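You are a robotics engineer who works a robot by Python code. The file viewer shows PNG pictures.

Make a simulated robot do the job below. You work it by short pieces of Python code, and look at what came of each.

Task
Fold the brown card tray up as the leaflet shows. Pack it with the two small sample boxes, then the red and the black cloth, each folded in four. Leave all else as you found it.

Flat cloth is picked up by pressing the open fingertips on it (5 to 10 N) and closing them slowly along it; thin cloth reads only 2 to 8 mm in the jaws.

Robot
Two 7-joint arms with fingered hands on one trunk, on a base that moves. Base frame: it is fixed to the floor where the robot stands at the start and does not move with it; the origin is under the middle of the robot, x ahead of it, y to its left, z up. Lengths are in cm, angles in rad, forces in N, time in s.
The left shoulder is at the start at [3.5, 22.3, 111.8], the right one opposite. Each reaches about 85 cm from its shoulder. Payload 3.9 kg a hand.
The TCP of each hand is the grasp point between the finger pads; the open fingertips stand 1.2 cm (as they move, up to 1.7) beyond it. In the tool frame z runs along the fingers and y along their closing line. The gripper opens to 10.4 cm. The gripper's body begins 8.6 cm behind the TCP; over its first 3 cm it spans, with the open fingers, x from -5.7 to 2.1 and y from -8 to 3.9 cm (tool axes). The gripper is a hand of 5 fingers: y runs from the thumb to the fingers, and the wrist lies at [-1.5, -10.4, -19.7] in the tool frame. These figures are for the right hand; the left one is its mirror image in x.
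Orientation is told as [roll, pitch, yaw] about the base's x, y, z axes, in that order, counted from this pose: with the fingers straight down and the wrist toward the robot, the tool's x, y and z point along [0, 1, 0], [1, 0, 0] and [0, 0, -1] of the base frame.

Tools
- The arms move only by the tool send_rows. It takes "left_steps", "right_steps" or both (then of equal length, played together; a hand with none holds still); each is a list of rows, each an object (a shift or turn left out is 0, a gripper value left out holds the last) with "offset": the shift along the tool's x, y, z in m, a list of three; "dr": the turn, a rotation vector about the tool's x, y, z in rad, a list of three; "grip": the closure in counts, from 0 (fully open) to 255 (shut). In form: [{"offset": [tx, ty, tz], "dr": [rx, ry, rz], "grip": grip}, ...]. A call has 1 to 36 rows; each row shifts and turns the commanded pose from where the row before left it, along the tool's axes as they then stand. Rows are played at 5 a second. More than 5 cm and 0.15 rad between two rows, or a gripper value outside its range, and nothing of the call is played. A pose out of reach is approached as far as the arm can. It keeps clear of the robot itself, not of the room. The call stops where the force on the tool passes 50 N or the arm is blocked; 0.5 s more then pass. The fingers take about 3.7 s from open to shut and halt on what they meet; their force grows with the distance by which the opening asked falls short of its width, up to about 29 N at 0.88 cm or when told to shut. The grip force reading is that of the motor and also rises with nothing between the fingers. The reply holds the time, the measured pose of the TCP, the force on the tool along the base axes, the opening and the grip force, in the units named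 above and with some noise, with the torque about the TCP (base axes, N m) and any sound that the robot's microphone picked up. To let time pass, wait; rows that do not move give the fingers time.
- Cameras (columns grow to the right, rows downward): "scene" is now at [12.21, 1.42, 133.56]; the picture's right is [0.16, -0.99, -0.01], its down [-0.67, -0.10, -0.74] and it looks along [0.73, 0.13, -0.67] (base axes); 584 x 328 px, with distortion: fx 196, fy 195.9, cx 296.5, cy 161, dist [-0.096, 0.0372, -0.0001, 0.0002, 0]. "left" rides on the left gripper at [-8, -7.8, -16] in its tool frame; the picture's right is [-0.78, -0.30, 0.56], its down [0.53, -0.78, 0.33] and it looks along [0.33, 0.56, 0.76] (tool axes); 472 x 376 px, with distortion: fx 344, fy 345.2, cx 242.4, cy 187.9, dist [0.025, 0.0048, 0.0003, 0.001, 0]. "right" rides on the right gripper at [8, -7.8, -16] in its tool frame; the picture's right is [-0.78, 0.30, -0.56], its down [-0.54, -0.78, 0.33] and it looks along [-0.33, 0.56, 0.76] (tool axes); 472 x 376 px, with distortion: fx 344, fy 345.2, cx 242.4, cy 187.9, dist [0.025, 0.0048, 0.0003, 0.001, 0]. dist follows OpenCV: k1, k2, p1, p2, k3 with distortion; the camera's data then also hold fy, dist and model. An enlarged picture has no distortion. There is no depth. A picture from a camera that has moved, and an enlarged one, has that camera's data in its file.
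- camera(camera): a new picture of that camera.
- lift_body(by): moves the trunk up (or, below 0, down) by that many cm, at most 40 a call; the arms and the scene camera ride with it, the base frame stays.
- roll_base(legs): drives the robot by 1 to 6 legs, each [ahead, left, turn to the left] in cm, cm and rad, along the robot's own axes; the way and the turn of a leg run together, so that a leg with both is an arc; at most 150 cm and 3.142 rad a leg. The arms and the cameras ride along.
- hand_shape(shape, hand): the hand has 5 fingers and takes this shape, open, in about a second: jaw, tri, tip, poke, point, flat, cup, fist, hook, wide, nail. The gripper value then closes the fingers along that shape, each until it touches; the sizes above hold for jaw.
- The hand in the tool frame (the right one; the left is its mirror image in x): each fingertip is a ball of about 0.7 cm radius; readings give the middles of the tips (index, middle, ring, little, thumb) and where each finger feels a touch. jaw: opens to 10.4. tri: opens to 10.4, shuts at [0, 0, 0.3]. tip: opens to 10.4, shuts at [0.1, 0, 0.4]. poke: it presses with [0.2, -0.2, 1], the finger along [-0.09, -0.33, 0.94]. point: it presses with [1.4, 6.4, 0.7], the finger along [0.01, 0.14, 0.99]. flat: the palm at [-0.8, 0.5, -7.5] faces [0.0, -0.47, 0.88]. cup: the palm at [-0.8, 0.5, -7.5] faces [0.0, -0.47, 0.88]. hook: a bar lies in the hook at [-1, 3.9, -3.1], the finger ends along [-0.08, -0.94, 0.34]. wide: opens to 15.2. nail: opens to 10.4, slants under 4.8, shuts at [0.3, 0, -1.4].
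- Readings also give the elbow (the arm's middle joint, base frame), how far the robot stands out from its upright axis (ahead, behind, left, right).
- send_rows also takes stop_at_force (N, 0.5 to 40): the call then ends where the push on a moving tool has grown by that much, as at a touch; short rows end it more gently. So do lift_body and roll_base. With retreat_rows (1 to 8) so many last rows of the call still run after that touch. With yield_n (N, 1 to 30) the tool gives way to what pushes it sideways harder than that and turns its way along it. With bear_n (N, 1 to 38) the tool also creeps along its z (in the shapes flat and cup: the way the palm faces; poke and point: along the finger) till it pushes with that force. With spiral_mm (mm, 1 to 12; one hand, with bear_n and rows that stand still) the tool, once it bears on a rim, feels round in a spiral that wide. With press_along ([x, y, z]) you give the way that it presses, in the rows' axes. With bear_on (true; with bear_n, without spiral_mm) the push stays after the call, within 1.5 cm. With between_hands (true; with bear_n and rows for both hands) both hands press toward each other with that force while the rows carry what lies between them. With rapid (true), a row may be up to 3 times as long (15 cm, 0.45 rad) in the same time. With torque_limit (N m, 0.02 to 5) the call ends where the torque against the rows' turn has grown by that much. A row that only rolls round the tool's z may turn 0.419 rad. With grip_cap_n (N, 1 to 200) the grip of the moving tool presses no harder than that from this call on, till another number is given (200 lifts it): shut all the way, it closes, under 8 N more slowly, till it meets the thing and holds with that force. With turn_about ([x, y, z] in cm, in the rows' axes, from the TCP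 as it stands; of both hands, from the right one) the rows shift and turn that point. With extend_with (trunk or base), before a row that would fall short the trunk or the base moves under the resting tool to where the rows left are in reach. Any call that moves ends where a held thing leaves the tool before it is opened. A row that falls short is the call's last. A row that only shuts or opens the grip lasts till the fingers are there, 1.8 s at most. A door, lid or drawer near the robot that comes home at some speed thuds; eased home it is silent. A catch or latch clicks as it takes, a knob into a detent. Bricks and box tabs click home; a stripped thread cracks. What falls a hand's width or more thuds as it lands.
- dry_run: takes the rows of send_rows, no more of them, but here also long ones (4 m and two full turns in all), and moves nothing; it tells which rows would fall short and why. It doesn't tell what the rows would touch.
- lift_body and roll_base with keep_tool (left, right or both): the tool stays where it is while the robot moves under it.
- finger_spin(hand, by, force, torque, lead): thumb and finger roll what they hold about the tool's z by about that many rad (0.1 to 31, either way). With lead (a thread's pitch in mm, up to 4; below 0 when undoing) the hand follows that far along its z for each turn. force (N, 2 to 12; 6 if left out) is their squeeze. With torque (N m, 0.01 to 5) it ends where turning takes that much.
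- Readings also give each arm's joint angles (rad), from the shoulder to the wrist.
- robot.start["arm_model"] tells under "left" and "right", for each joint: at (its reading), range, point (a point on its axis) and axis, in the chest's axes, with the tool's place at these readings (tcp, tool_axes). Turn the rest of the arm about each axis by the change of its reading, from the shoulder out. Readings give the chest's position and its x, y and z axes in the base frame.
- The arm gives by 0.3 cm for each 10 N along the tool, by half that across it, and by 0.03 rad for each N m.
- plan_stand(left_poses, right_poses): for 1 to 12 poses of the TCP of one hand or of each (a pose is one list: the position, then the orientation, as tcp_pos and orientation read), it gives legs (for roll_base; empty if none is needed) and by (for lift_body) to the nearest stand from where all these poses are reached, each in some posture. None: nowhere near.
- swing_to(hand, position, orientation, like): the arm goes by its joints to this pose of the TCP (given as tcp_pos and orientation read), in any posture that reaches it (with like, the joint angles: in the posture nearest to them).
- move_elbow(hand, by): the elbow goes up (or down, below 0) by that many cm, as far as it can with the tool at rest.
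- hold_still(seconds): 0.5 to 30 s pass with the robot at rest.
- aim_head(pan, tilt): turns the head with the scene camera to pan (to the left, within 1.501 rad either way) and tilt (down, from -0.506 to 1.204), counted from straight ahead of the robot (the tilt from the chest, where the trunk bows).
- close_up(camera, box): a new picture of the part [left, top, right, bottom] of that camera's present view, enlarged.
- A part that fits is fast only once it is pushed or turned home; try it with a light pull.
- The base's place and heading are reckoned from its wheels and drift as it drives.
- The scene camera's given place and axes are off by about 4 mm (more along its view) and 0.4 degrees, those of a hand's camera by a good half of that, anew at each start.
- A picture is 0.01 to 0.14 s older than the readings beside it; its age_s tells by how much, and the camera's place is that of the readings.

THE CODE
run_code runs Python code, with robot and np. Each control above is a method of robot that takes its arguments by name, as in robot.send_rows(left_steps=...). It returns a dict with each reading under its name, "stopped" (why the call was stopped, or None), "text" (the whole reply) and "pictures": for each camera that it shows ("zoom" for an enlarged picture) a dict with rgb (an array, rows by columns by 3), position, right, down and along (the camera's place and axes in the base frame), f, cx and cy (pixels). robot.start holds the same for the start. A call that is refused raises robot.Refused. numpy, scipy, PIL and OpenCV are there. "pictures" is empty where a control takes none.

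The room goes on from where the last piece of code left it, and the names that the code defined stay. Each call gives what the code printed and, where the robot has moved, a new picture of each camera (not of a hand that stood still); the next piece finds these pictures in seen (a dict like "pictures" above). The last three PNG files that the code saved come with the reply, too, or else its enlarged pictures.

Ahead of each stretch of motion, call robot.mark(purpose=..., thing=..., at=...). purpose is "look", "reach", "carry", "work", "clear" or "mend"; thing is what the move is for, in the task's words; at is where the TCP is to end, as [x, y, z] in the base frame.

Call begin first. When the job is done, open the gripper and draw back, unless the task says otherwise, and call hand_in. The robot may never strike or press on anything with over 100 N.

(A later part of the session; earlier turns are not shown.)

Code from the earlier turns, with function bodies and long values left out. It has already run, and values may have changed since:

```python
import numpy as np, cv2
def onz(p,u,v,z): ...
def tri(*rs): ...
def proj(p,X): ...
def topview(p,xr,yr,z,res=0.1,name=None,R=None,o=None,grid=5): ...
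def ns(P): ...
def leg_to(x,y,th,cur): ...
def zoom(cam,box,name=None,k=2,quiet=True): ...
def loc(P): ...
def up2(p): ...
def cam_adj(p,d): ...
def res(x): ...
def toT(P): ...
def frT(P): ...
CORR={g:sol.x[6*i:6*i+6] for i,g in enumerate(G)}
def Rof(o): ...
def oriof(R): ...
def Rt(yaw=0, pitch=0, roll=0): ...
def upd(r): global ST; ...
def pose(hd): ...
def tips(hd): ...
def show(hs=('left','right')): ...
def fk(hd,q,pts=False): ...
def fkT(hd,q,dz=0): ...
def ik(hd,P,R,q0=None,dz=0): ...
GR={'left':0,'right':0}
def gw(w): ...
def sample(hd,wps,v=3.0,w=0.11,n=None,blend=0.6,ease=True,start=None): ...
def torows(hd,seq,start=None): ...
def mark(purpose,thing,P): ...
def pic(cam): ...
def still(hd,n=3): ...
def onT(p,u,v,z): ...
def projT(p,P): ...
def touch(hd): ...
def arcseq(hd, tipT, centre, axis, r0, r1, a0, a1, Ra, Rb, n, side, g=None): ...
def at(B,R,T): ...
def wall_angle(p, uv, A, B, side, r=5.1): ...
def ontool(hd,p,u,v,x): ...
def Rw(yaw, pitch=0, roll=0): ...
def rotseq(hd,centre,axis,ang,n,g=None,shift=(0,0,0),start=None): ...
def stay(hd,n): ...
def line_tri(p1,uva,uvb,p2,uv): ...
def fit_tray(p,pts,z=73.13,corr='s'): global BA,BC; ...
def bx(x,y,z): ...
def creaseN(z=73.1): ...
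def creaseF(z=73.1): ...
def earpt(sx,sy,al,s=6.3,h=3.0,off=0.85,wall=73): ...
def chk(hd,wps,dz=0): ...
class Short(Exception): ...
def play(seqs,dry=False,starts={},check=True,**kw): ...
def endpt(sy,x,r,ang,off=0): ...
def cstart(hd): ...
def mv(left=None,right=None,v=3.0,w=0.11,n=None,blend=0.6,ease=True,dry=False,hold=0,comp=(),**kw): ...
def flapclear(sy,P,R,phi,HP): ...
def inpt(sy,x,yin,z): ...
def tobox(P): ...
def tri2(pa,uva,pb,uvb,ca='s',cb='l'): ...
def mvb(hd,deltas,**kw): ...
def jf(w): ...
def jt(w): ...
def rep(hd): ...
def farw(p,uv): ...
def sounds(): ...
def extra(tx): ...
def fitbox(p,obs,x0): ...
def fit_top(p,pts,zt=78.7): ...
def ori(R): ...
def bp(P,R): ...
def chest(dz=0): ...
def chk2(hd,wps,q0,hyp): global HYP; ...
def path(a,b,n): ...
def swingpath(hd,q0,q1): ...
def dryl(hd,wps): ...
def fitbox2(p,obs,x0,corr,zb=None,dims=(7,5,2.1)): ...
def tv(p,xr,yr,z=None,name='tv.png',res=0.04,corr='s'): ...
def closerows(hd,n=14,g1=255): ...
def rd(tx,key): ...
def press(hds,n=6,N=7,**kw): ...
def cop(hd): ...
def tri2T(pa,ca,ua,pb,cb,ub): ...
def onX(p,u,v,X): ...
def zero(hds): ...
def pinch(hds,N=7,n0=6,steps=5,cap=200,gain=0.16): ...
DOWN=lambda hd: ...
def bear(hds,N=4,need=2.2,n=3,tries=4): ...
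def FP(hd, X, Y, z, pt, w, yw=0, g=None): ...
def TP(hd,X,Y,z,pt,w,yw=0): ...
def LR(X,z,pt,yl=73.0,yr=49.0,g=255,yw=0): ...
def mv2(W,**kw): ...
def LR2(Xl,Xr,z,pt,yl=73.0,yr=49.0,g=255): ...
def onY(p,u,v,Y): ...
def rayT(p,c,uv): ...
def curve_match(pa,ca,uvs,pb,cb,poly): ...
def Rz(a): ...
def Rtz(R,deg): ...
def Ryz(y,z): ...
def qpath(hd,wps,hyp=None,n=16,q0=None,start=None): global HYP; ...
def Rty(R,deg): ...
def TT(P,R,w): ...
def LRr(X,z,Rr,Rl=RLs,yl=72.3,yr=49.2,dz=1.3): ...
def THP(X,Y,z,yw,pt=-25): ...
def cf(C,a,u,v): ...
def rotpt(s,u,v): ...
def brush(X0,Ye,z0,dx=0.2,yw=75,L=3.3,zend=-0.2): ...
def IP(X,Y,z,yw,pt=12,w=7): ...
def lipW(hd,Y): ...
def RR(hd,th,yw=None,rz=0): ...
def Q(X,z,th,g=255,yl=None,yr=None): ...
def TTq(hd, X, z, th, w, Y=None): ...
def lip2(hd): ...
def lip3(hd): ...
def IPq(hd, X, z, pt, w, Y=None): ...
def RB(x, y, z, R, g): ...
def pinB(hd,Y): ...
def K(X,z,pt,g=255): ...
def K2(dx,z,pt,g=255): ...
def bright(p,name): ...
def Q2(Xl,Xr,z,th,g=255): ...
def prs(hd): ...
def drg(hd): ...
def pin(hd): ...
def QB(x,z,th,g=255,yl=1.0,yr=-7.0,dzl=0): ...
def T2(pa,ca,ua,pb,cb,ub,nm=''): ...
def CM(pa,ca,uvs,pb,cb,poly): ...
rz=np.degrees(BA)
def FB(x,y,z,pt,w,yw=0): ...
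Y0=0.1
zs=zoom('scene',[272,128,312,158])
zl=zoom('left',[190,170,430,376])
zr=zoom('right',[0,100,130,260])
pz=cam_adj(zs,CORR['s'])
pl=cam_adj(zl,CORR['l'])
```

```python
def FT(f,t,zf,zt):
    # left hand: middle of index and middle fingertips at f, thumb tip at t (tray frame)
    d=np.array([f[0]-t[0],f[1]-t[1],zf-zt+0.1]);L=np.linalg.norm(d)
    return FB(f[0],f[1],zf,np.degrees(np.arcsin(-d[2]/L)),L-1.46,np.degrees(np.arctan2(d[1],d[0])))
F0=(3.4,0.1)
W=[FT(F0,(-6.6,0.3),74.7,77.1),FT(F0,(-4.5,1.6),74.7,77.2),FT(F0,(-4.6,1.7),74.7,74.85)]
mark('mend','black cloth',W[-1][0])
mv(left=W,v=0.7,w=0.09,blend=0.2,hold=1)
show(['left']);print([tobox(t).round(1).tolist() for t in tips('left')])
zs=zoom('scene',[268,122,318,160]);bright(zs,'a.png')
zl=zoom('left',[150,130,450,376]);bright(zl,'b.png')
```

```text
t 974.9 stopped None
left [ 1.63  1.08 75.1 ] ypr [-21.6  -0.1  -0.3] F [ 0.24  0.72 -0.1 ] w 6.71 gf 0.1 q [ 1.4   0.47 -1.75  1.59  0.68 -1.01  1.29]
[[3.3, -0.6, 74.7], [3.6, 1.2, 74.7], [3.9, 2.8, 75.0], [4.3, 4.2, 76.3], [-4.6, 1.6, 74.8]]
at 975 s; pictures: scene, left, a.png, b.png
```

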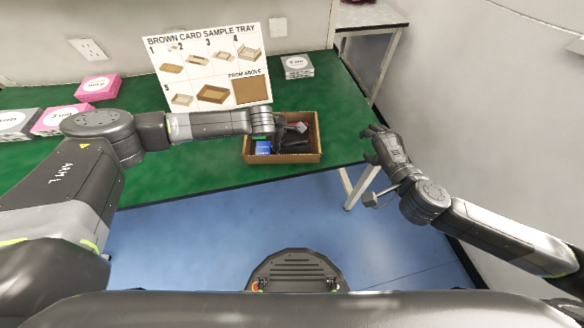

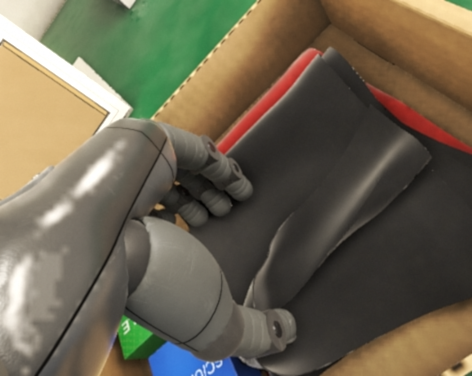

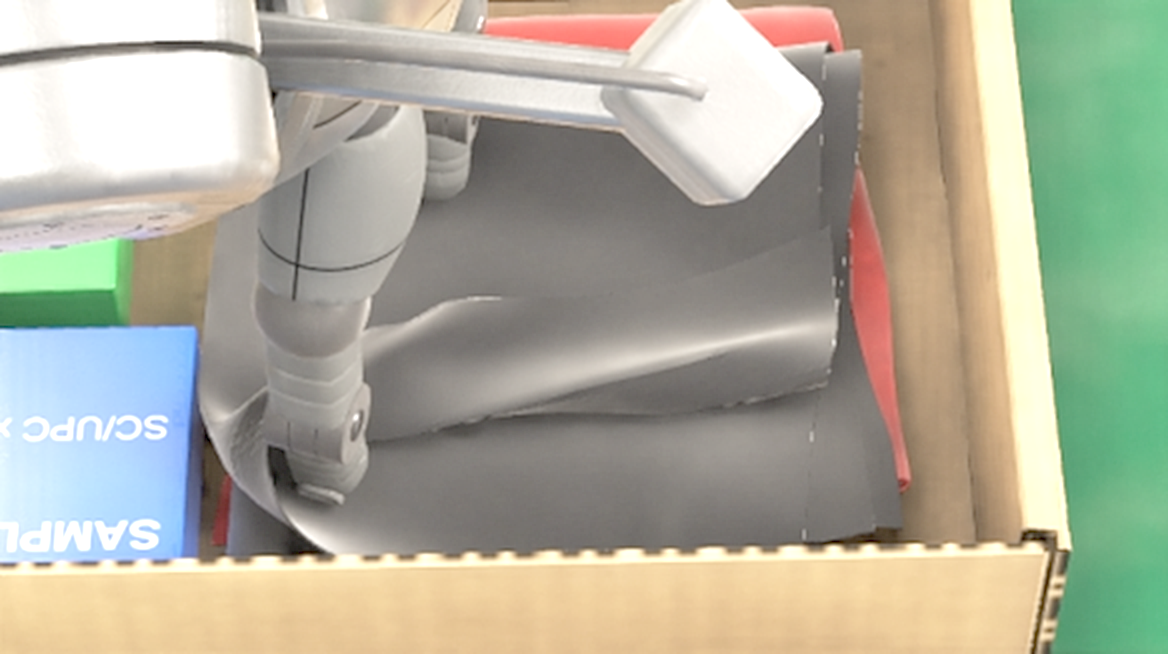

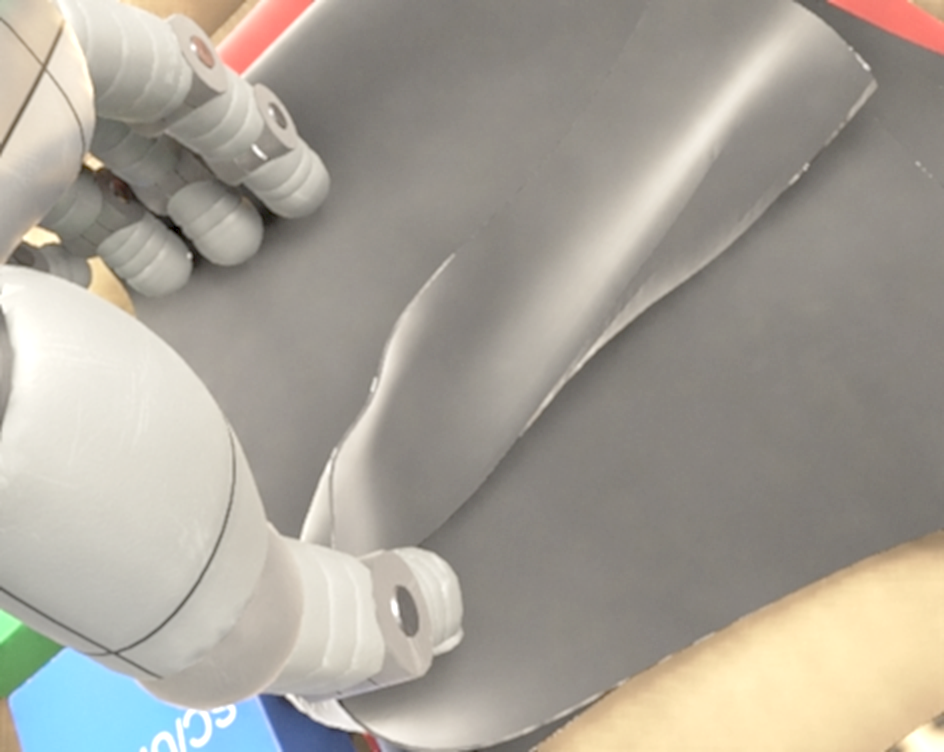

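```python
F1=(3.4,-6.3)
W=[FT((3.4,0.1),(-5.2,1.9),76.2,76.3),FT((3.4,-1),(-4.5,0.3),78.2,78.4),FT(F1,(0.2,-6.4),77.6,77.6)]
mark('mend','black cloth',FT(F1,(0.2,-6.4),74.6,74.7)[0])
mv(left=W,v=1.0,w=0.09,blend=0.3)
show(['left']);print([tobox(t).round(1).tolist() for t in tips('left')])
zs=zoom('scene',[268,122,318,160]);bright(zs,'a.png')
zl=zoom('left',[150,130,450,376]);bright(zl,'b.png')
zr=zoom('right',[0,100,130,260]);bright(zr,'c.png')
```

```text
t 978.2 stopped None
left [ 2.73 -6.43 78.04] ypr [-9.1 -1.7 -0. ] F [ 0.02  0.92 -0.2 ] w 1.89 gf 0.1 q [ 1.42  0.2  -1.69  1.4   0.68 -1.23  1.47]
[[3.5, -6.9, 77.7], [3.5, -5.1, 77.7], [3.4, -3.5, 78.0], [4.1, -2.0, 79.2], [0.1, -6.3, 77.7]]
at 978 s; pictures: scene, left, a.png, b.png, c.png
```

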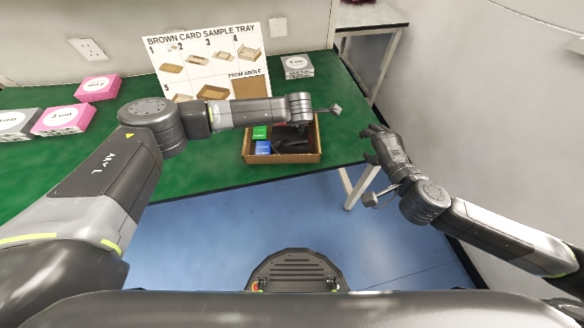

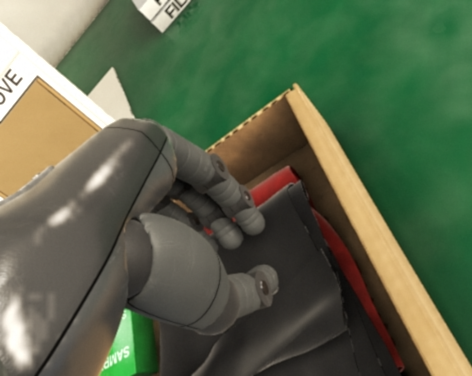

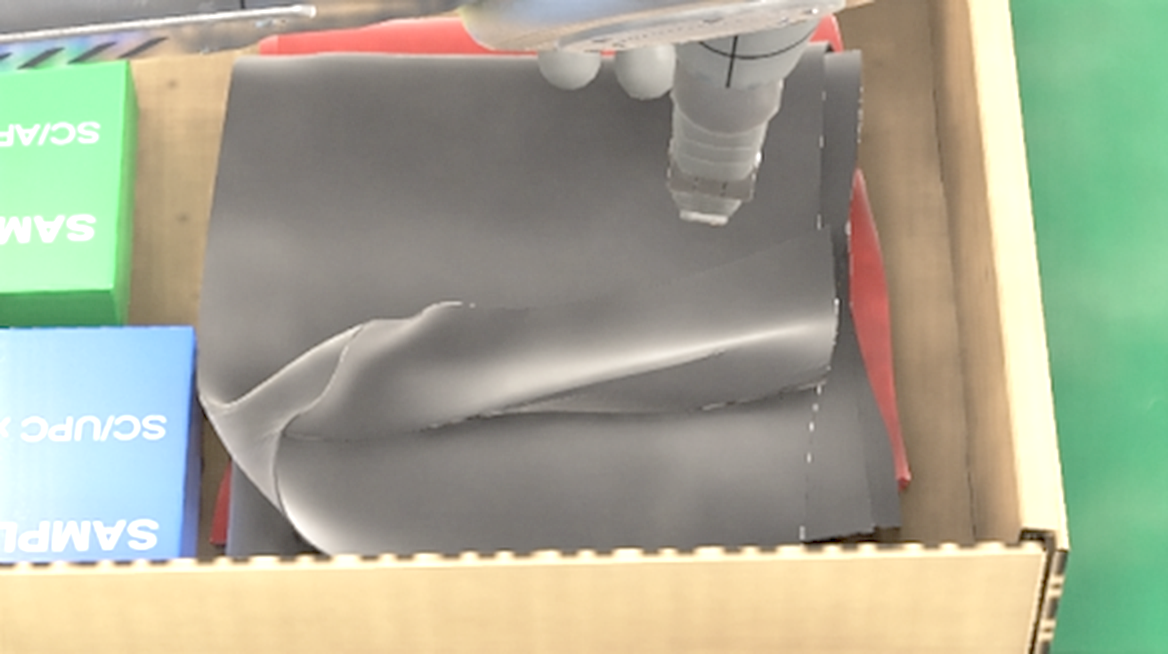

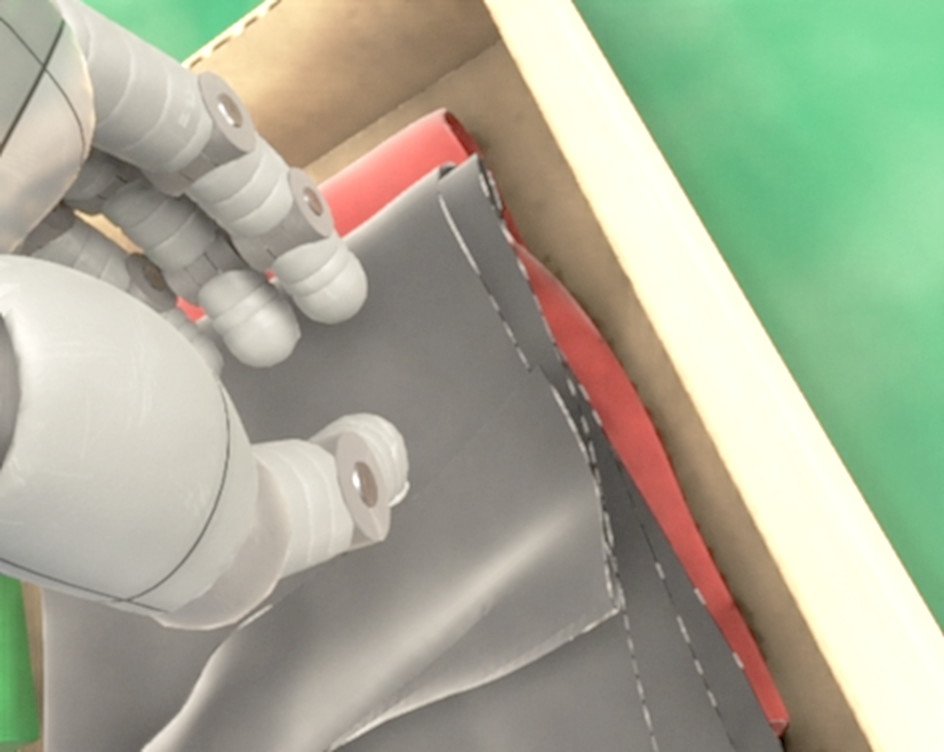

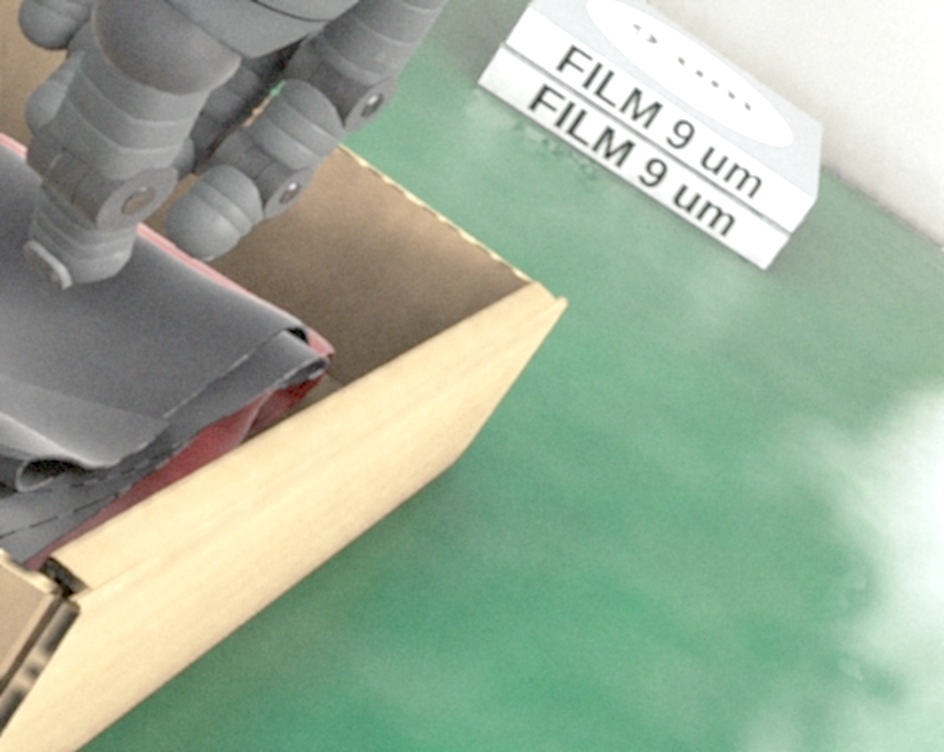

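```python
pz=cam_adj(zs,CORR['s']);pl=cam_adj(zl,CORR['l'])
for uv in [(828,228),(750,255),(690,275),(600,297),(470,303)]: print(tobox(onT(pz,*uv,74.5)).round(1))
for uv in [(535,368),(470,440),(420,490),(260,615)]: print('l',tobox(onT(pl,*uv,74.5)).round(1))
```

```text
[ 1.3 -9.2 74.5]
[ 0.6 -7.4 74.5]
[ 0.1 -6.1 74.5]
[-0.5 -4.2 74.5]
[-0.5 -1.4 74.5]
l [ 1.4 -9.  74.5]
l [ 0.7 -7.2 74.5]
l [ 0.2 -5.8 74.5]
l [-0.6 -1.4 74.5]
at 978 s; pictures: none, as the robot has not moved
```

```python
F1=(3.2,-6.7)
zero(['left'])
mv(left=[FT(F1,(-0.3,-6.8),76,76),FT(F1,(-0.3,-6.8),74.55,74.6)],v=0.8,hold=1)
show(['left']);print([tobox(t).round(1).tolist() for t in tips('left')])
mark('mend','black cloth',FT(F1,(-5.3,-6.8),74.55,74.9)[0])
mv(left=[FT(F1,(-3.0,-6.8),74.55,74.65)],n=7,ease=False)
show(['left']);print([tobox(t).round(1).tolist() for t in tips('left')])
zs=zoom('scene',[268,122,318,160]);bright(zs,'a.png')
zl=zoom('left',[150,130,450,376]);bright(zl,'b.png')
zr=zoom('right',[0,100,130,260]);bright(zr,'c.png')
```

```text
t 980.0 stopped None
left [ 2.27 -6.79 74.98] ypr [-8.5 -0.5  0.2] F [-0.03  0.56  2.2 ] w 2.0 gf 0.1 q [ 1.38  0.17 -1.72  1.33  0.67 -1.19  1.49]
[[3.2, -7.3, 74.6], [3.1, -5.6, 74.5], [3.1, -3.9, 74.9], [3.2, -2.4, 76.2], [-0.3, -6.9, 74.7]]
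t 981.8 stopped None
left [ 1.02 -6.52 74.94] ypr [-9.6 -0.4 -0.2] F [-0.06  1.13  4.  ] w 4.82 gf 9.5 q [ 1.37  0.19 -1.72  1.39  0.65 -1.2   1.5 ]
[[3.6, -7.3, 74.6], [3.1, -5.6, 74.5], [2.9, -3.9, 75.0], [3.1, -2.5, 76.2], [-2.9, -6.8, 74.7]]
at 982 s; pictures: scene, left, a.png, b.png, c.png
```

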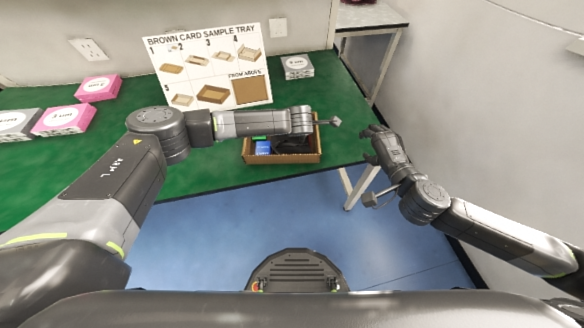

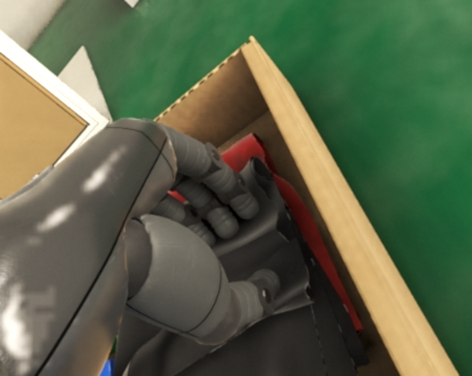

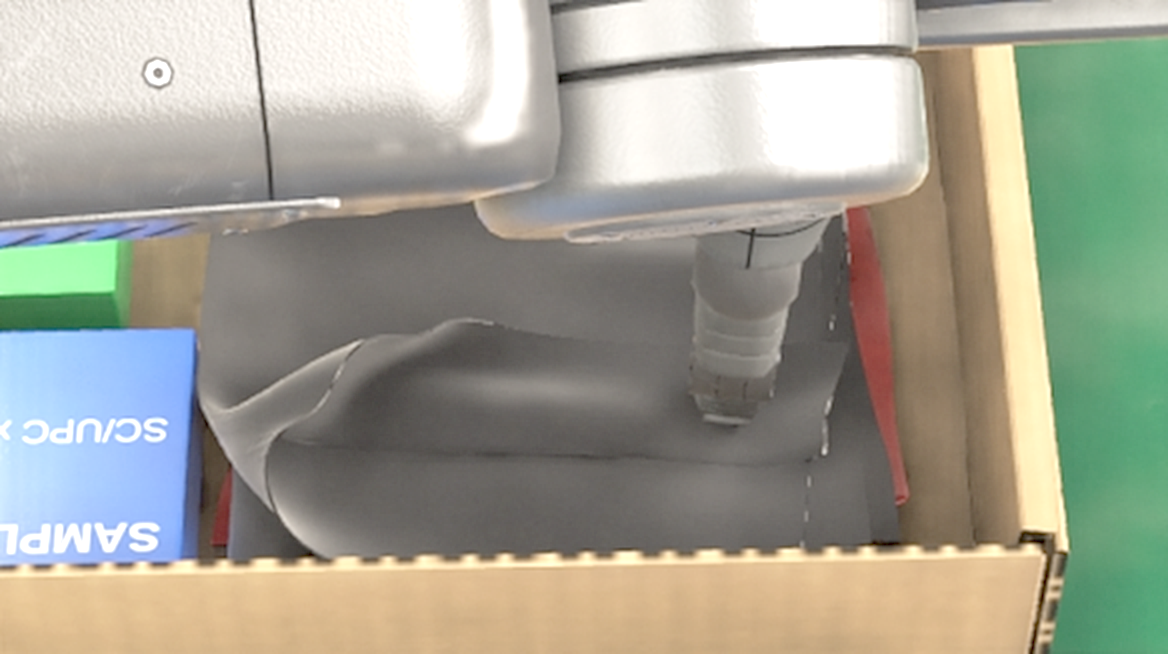

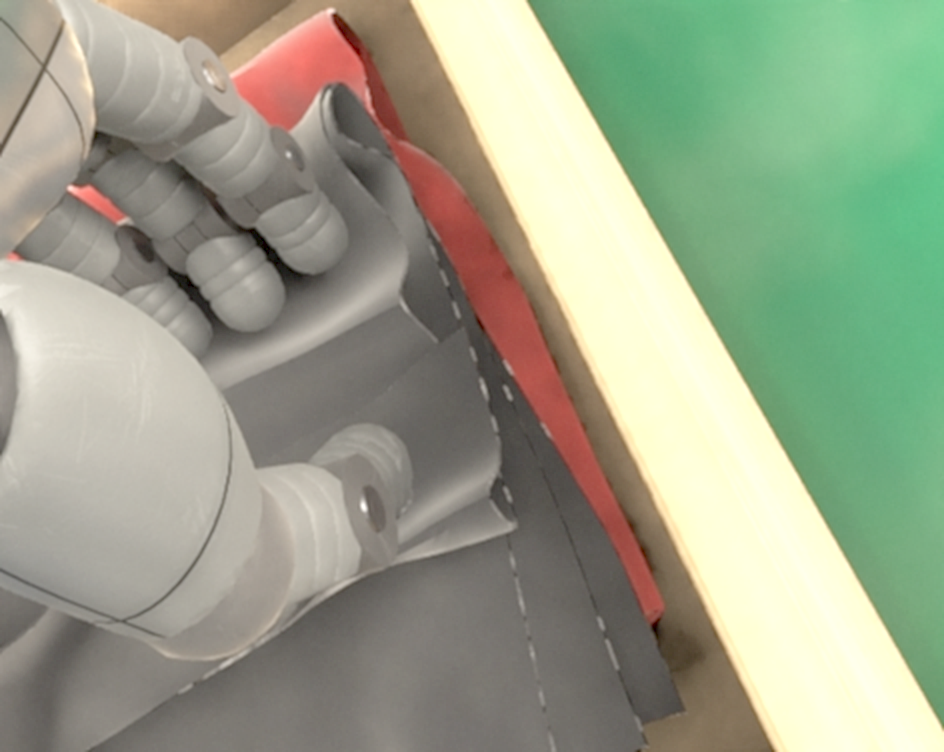

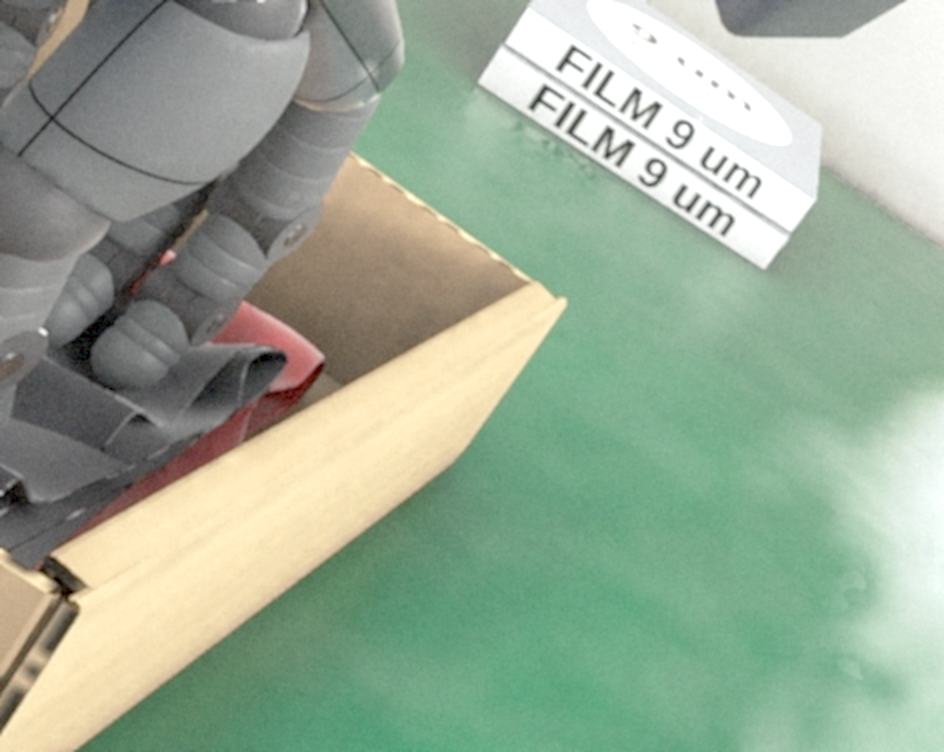

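```python
mv(left=[FT(F1,(-4.1,-6.8),74.65,74.85),FT(F1,(-5.0,-6.8),74.65,75.3),FT(F1,(-6.2,-6.8),74.65,75.9),FT(F1,(-7.2,-6.8),74.65,76.8)],n=12,ease=False,blend=0.2)
show(['left']);print([tobox(t).round(1).tolist() for t in tips('left')])
zs=zoom('scene',[268,122,318,160]);bright(zs,'a.png')
zl=zoom('left',[150,130,450,376]);bright(zl,'b.png')
zr=zoom('right',[0,100,130,260]);bright(zr,'c.png')
```

```text
t 985.2 stopped None
left [-1.02 -6.22 75.94] ypr [-9.9 11.1  0.3] F [0.1  0.71 0.2 ] w 9.06 gf 0.0 q [ 1.41  0.18 -1.67  1.35  0.91 -1.25  1.34]
[[3.3, -7.3, 74.5], [3.2, -5.6, 74.6], [3.3, -4.0, 74.9], [3.7, -2.4, 76.6], [-7.3, -6.8, 76.7]]
at 985 s; pictures: scene, left, a.png, b.png, c.png
```

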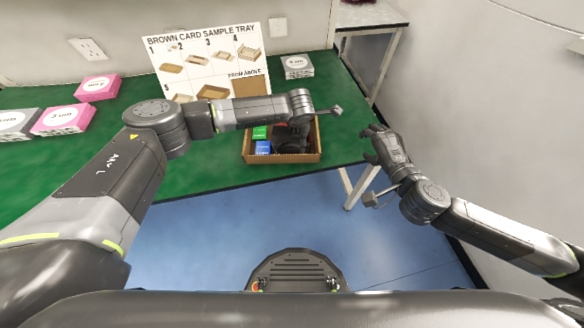

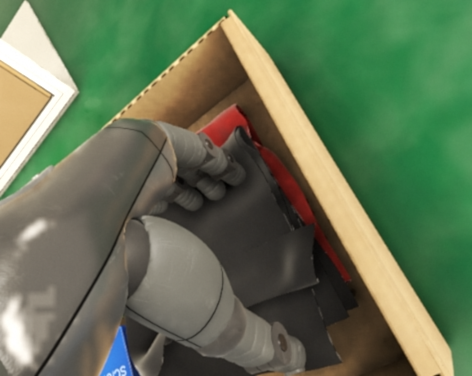

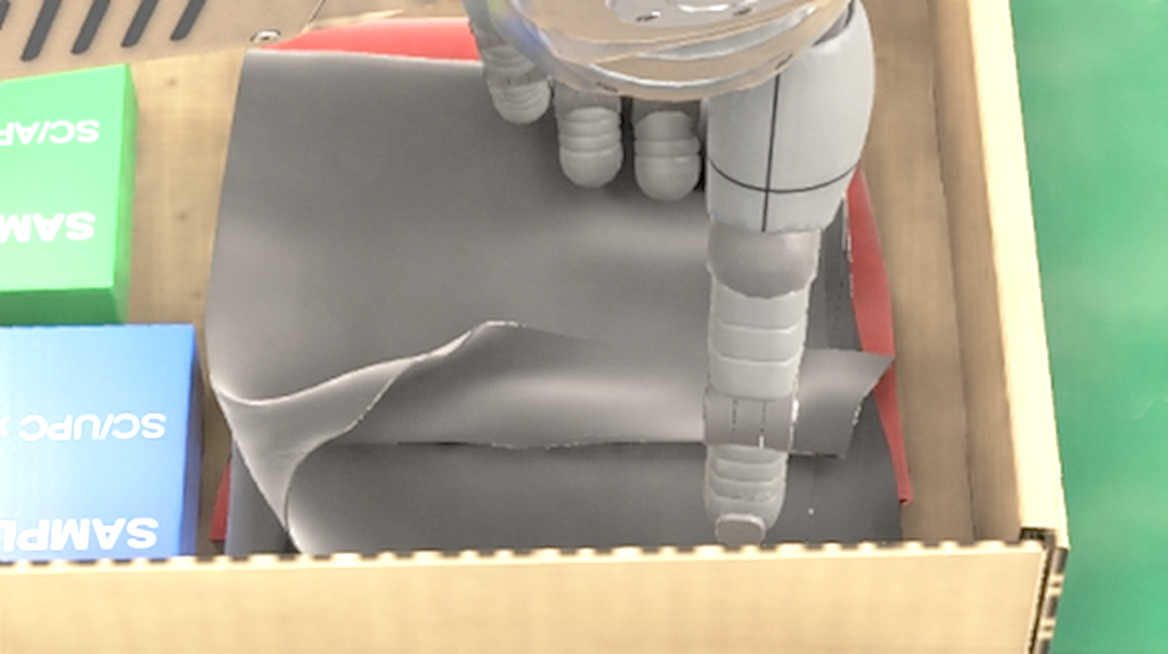

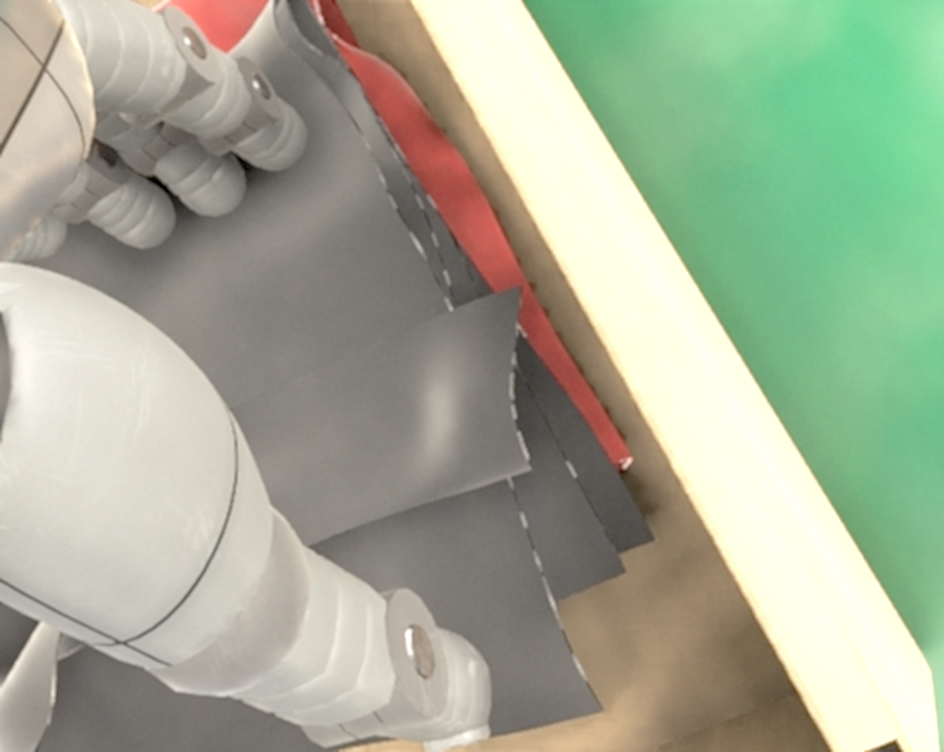

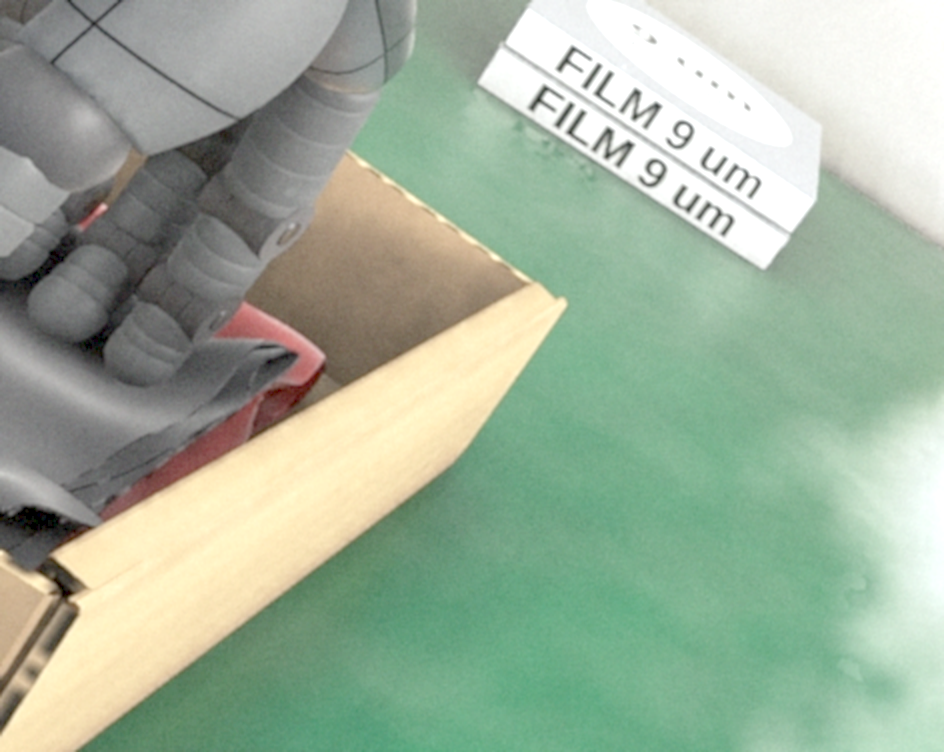

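```python
pz=cam_adj(zs,CORR['s'])
for uv in [(215,385),(260,403),(330,383),(400,360),(287,510),(295,470),(330,440),(365,415),(400,372)]: print(uv,tobox(onT(pz,*uv,75.7)).round(1))
F0=(3.3,0.6)
W=[FT((3.3,-6.7),(-7.1,-6.7),76.6,78.4),FT((3.3,-3),(-5.5,-2.5),78.6,79),FT(F0,(-4.3,1.6),78.4,78.6)]
mark('mend','black cloth',FT(F0,(-4.3,1.6),74.6,74.7)[0])
mv(left=W,v=1.1,w=0.09,blend=0.3)
show(['left']);print([tobox(t).round(1).tolist() for t in tips('left')])
zs=zoom('scene',[268,122,318,160]);bright(zs,'a.png')
zl=zoom('left',[150,130,450,376]);bright(zl,'b.png')
zr=zoom('right',[0,100,130,260]);bright(zr,'c.png')
```

```text
(215, 385) [-3.5  3.8 75.7]
(260, 403) [-4.   2.9 75.7]
(330, 383) [-3.5  1.5 75.7]
(400, 360) [-3.   0.  75.7]
(287, 510) [-6.7  2.2 75.7]
(295, 470) [-5.7  2.1 75.7]
(330, 440) [-5.   1.4 75.7]
(365, 415) [-4.4  0.7 75.7]
(400, 372) [-3.3  0.  75.7]
t 988.8 stopped None
left [ 1.8   1.31 78.81] ypr [-18.1   1.3  -0.2] F [ 0.24  0.72 -0.1 ] w 6.27 gf 0.1 q [ 1.45  0.48 -1.7   1.63  0.76 -1.12  1.29]
[[3.2, 0.1, 78.3], [3.5, 1.7, 78.3], [3.8, 3.5, 78.8], [4.1, 4.9, 80.0], [-4.4, 1.6, 78.6]]
at 989 s; pictures: scene, left, a.png, b.png, c.png
```

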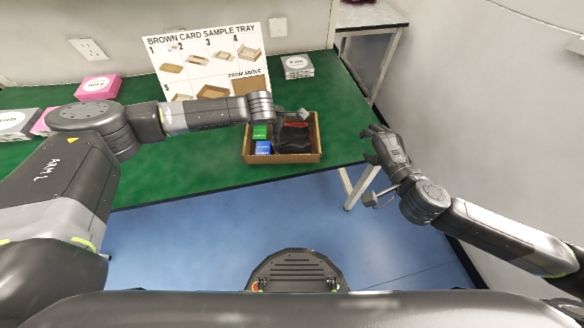

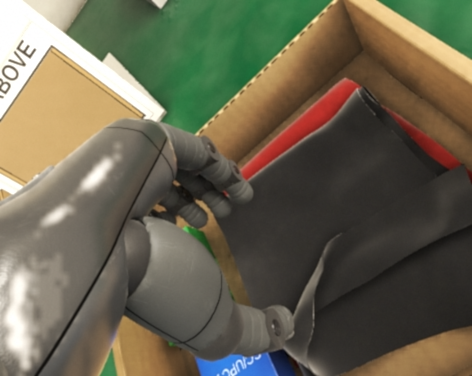

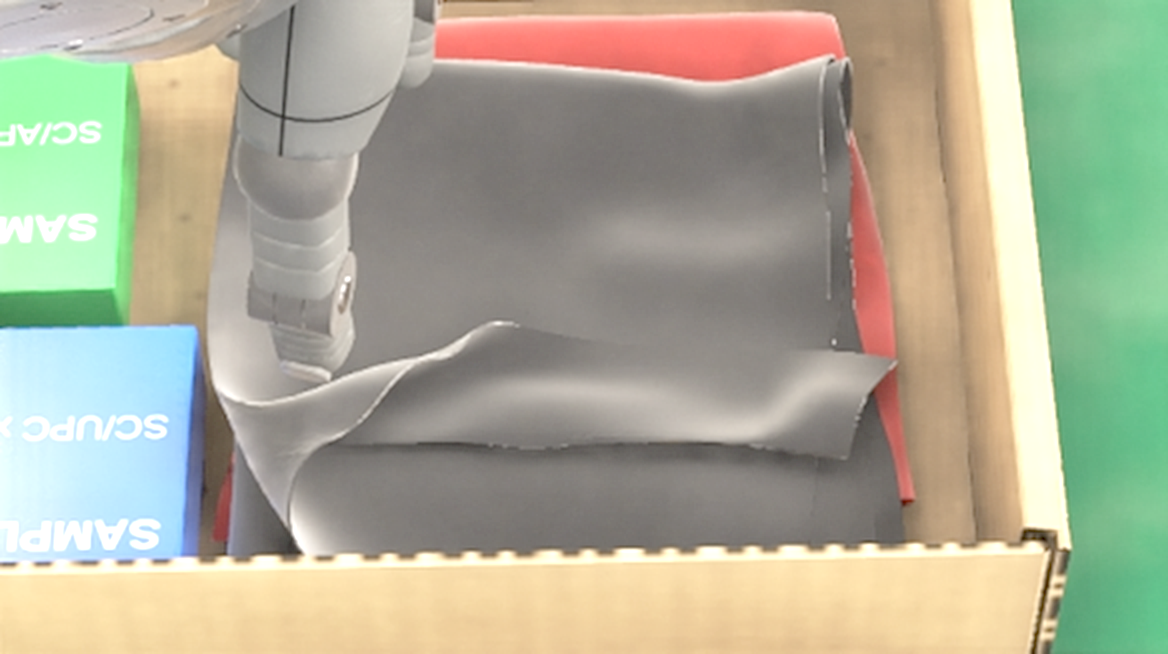

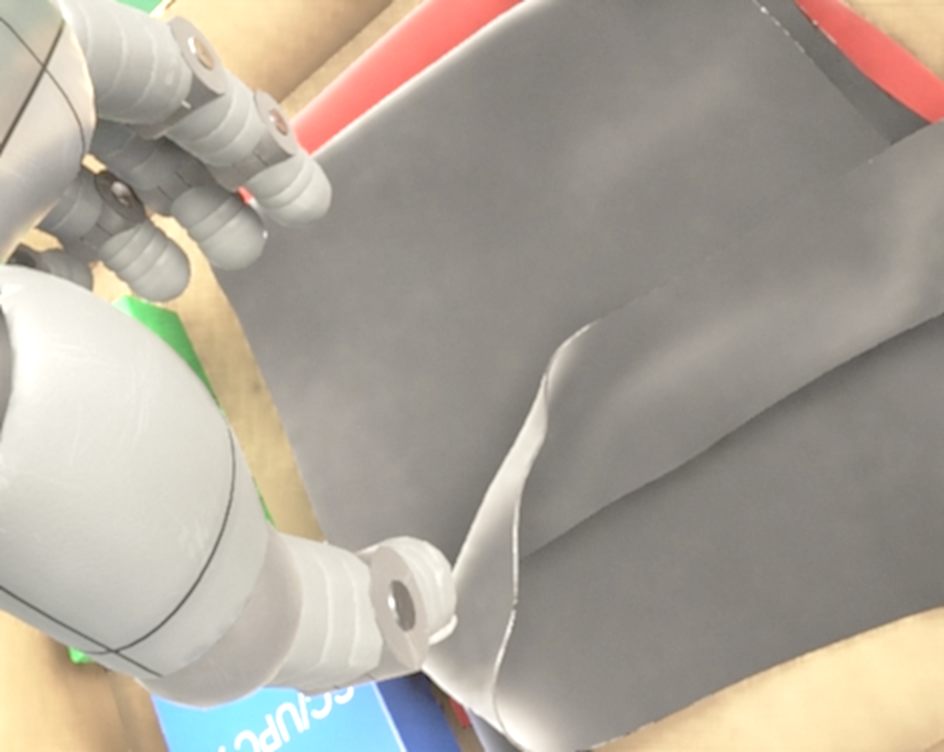

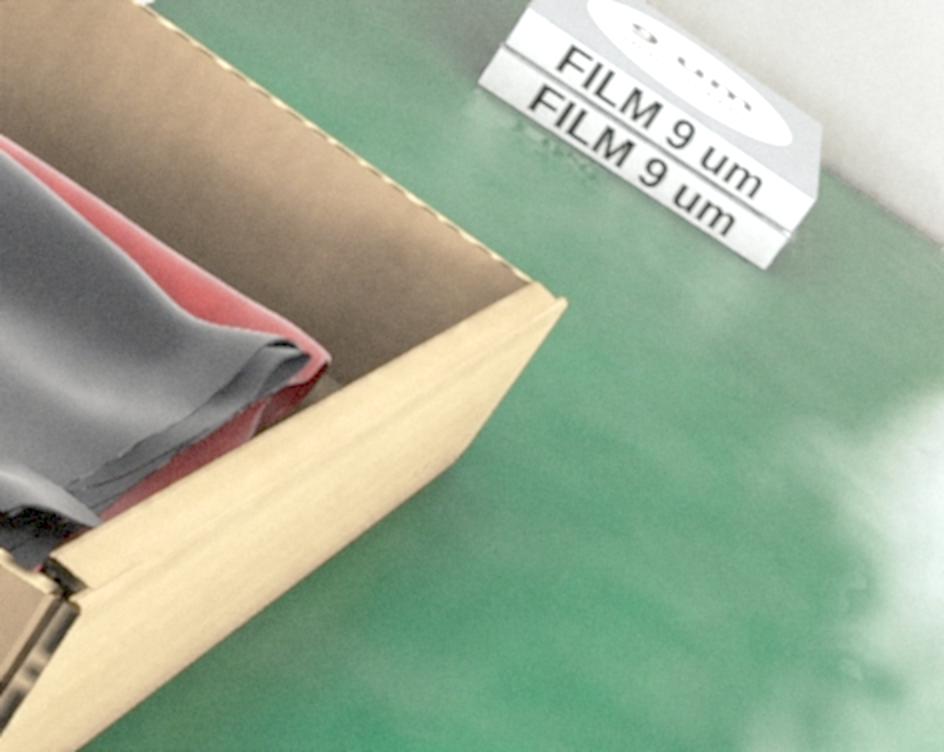

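```python
print('edge');CM(zl,'l',[(495,700),(505,650),(513,600),(515,530),(525,480),(545,425)],zs,'s',[(289,530),(288,500),(297,468),(330,440),(365,415),(400,372),(440,355),(490,323)])
print('ridge');CM(zl,'l',[(455,570),(470,530),(492,487),(520,435)],zs,'s',[(215,385),(260,403),(330,383),(400,360),(440,350)])
print('fold');CM(zl,'l',[(525,555),(620,500),(720,440),(830,368)],zs,'s',[(335,443),(450,443),(550,447),(650,441),(750,445),(850,456)])
print('free');CM(zl,'l',[(595,320),(680,275),(875,160)],zs,'s',[(490,323),(520,325),(600,338),(700,345),(830,350),(895,360)])
```

```text
edge
(495, 700) [296. 471.] [-6.24  2.06 76.42] 0.0
(505, 650) [288. 504.] [-5.21  2.5  73.8 ] 0.0
(513, 600) [289. 525.] [-4.    2.76 71.25] 0.0
(515, 530) [385. 391.] [-4.08  0.34 76.14] 0.0
(525, 480) [418. 364.] [-3.5  -0.34 76.24] 0.0
(545, 425) [459. 343.] [-2.87 -1.17 76.11] 0.0
ridge
(455, 570) [323. 385.] [-4.15  1.57 76.47] 0.0
(470, 530) [347. 378.] [-3.58  1.14 75.95] 0.0
(492, 487) [382. 366.] [-3.08  0.45 75.66] 0.0
(520, 435) [426. 353.] [-2.46 -0.44 75.26] 0.0
fold
(525, 555) [361. 443.] [-4.12  0.96 74.4 ] 0.01
(620, 500) [465. 444.] [-4.29 -1.22 74.54] 0.0
(720, 440) [566. 446.] [-4.41 -3.34 74.52] 0.01
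(830, 368) [674. 442.] [-4.48 -5.6  74.69] 0.01
free
(595, 320) [539. 328.] [-1.2  -2.78 74.43] 0.01
(680, 275) [624. 340.] [-1.42 -4.6  74.24] 0.0
(875, 160) [810. 349.] [-1.92 -8.56 74.42] 0.01
at 989 s; pictures: none, as the robot has not moved
```

```python
F0=(3.0,0.6)
zero(['left'])
mv(left=[FT(F0,(-1.2,0.9),77.5,77.8),FT(F0,(-1.2,0.9),74.55,75.05)],v=0.9,blend=0.2,hold=1)
show(['left']);print([tobox(t).round(1).tolist() for t in tips('left')])
mark('mend','black cloth',FT(F0,(-7.3,1.1),74.55,74.6)[0])
mv(left=[FT(F0,(-2.4,0.9),74.55,75.0),FT(F0,(-3.6,0.9),74.55,74.65),FT(F0,(-6.0,1.0),74.55,74.55)],n=12,ease=False,blend=0.2)
show(['left']);print([tobox(t).round(1).tolist() for t in tips('left')])
zs=zoom('scene',[268,122,318,160]);bright(zs,'a.png')
zl=zoom('left',[150,130,450,376]);bright(zl,'b.png')
```

```text
t 991.5 stopped None
left [ 3.22  0.6  75.18] ypr [-14.6   4.8  -0. ] F [0.17 0.79 0.5 ] w 2.66 gf 0.1 q [ 1.41  0.39 -1.72  1.45  0.81 -1.08  1.27]
[[3.0, -0.1, 74.6], [3.2, 1.6, 74.7], [3.4, 3.4, 75.0], [3.9, 4.8, 76.2], [-1.2, 0.9, 75.0]]
t 994.4 stopped None
left [ 0.71  1.26 74.88] ypr [-13.5  -0.4   0. ] F [-0.46  0.68  2.  ] w 7.68 gf 7.4 q [ 1.37  0.44 -1.73  1.63  0.62 -1.14  1.44]
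[[2.8, 0.0, 74.4], [3.3, 1.7, 74.6], [3.0, 3.4, 74.9], [3.2, 4.9, 76.2], [-6.0, 1.1, 74.5]]
at 995 s; pictures: scene, left, a.png, b.png
```

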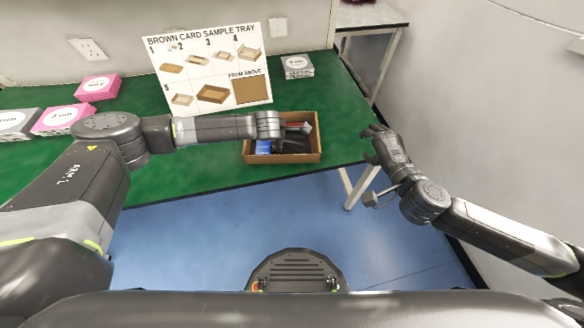

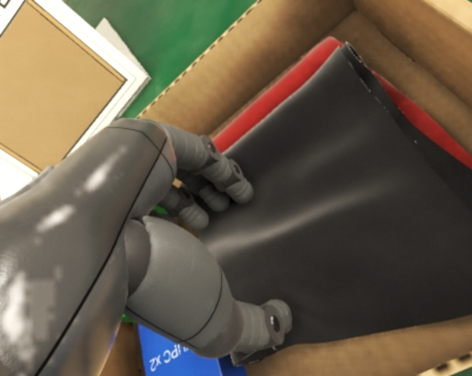

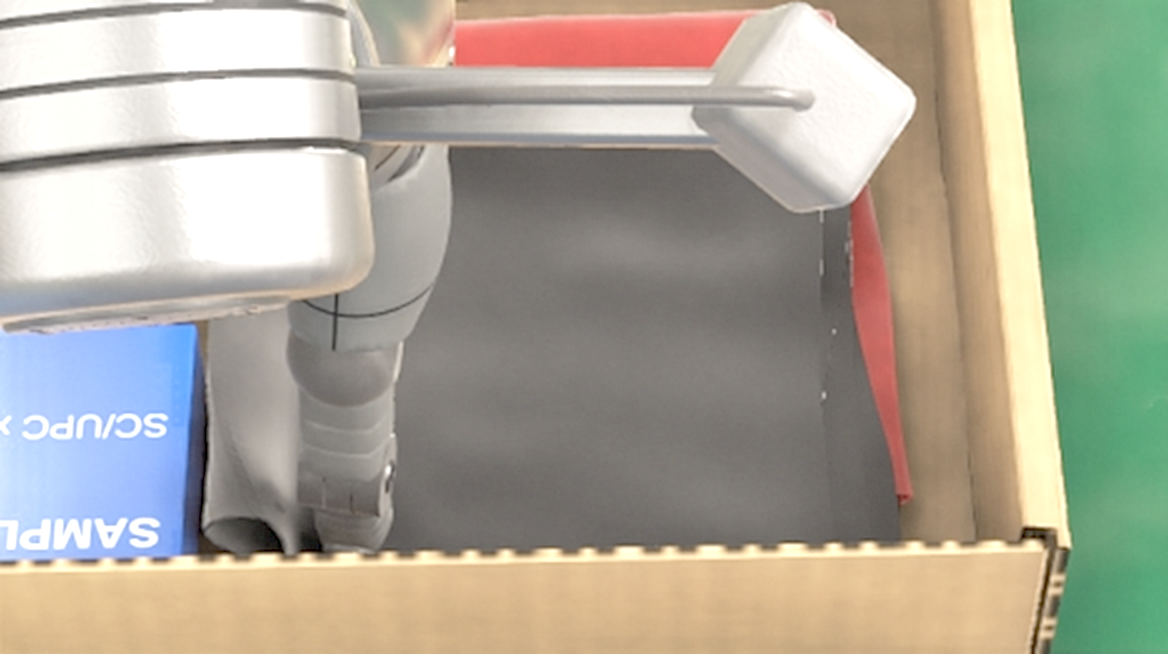

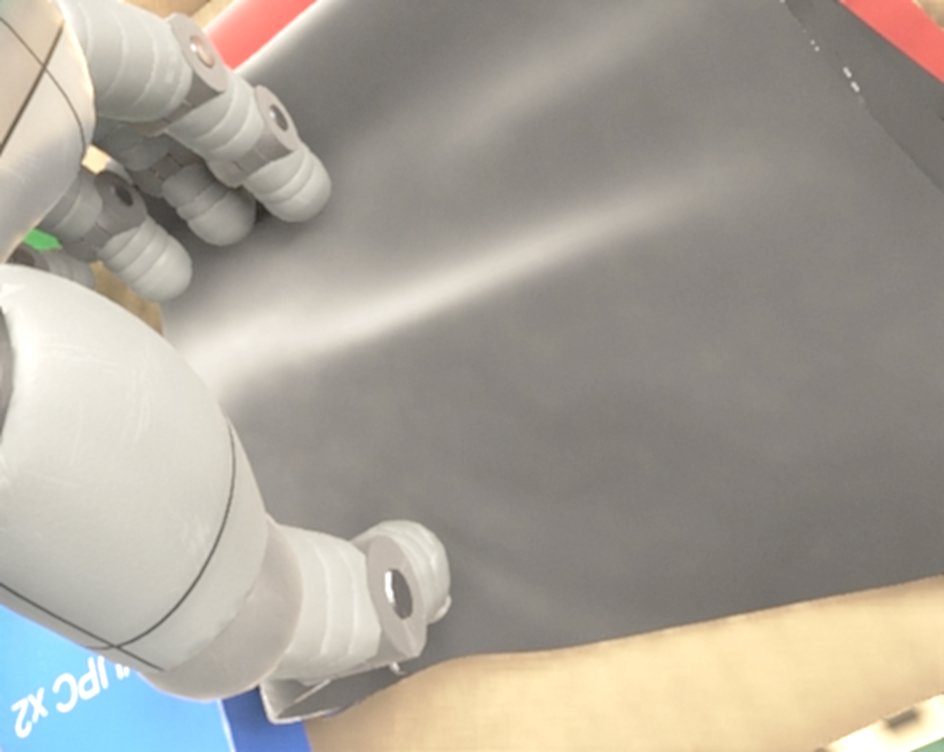

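```python
p,R=pose('left')
mark('clear','black cloth',bx(-14,16,88))
mv(left=[(p+[0,0,4.5],R,GR['left']),(bx(-2.5,2.5,87),Rt(rz-3,-4),GR['left'])],v=1.5)
show(['left'])
zs=zoom('scene',[238,105,338,175],'a.png')
zl=zoom('left',[120,60,472,376]);bright(zl,'b.png')
```

```text
t 997.8 stopped None
left [ 0.05  3.11 86.96] ypr [-13.5  -4.    0.1] F [ 0.53  0.74 -0.5 ] w 7.63 gf 0.2 q [ 1.56  0.56 -1.64  1.87  0.74 -1.32  1.41]
at 998 s; pictures: scene, left, a.png, b.png
```

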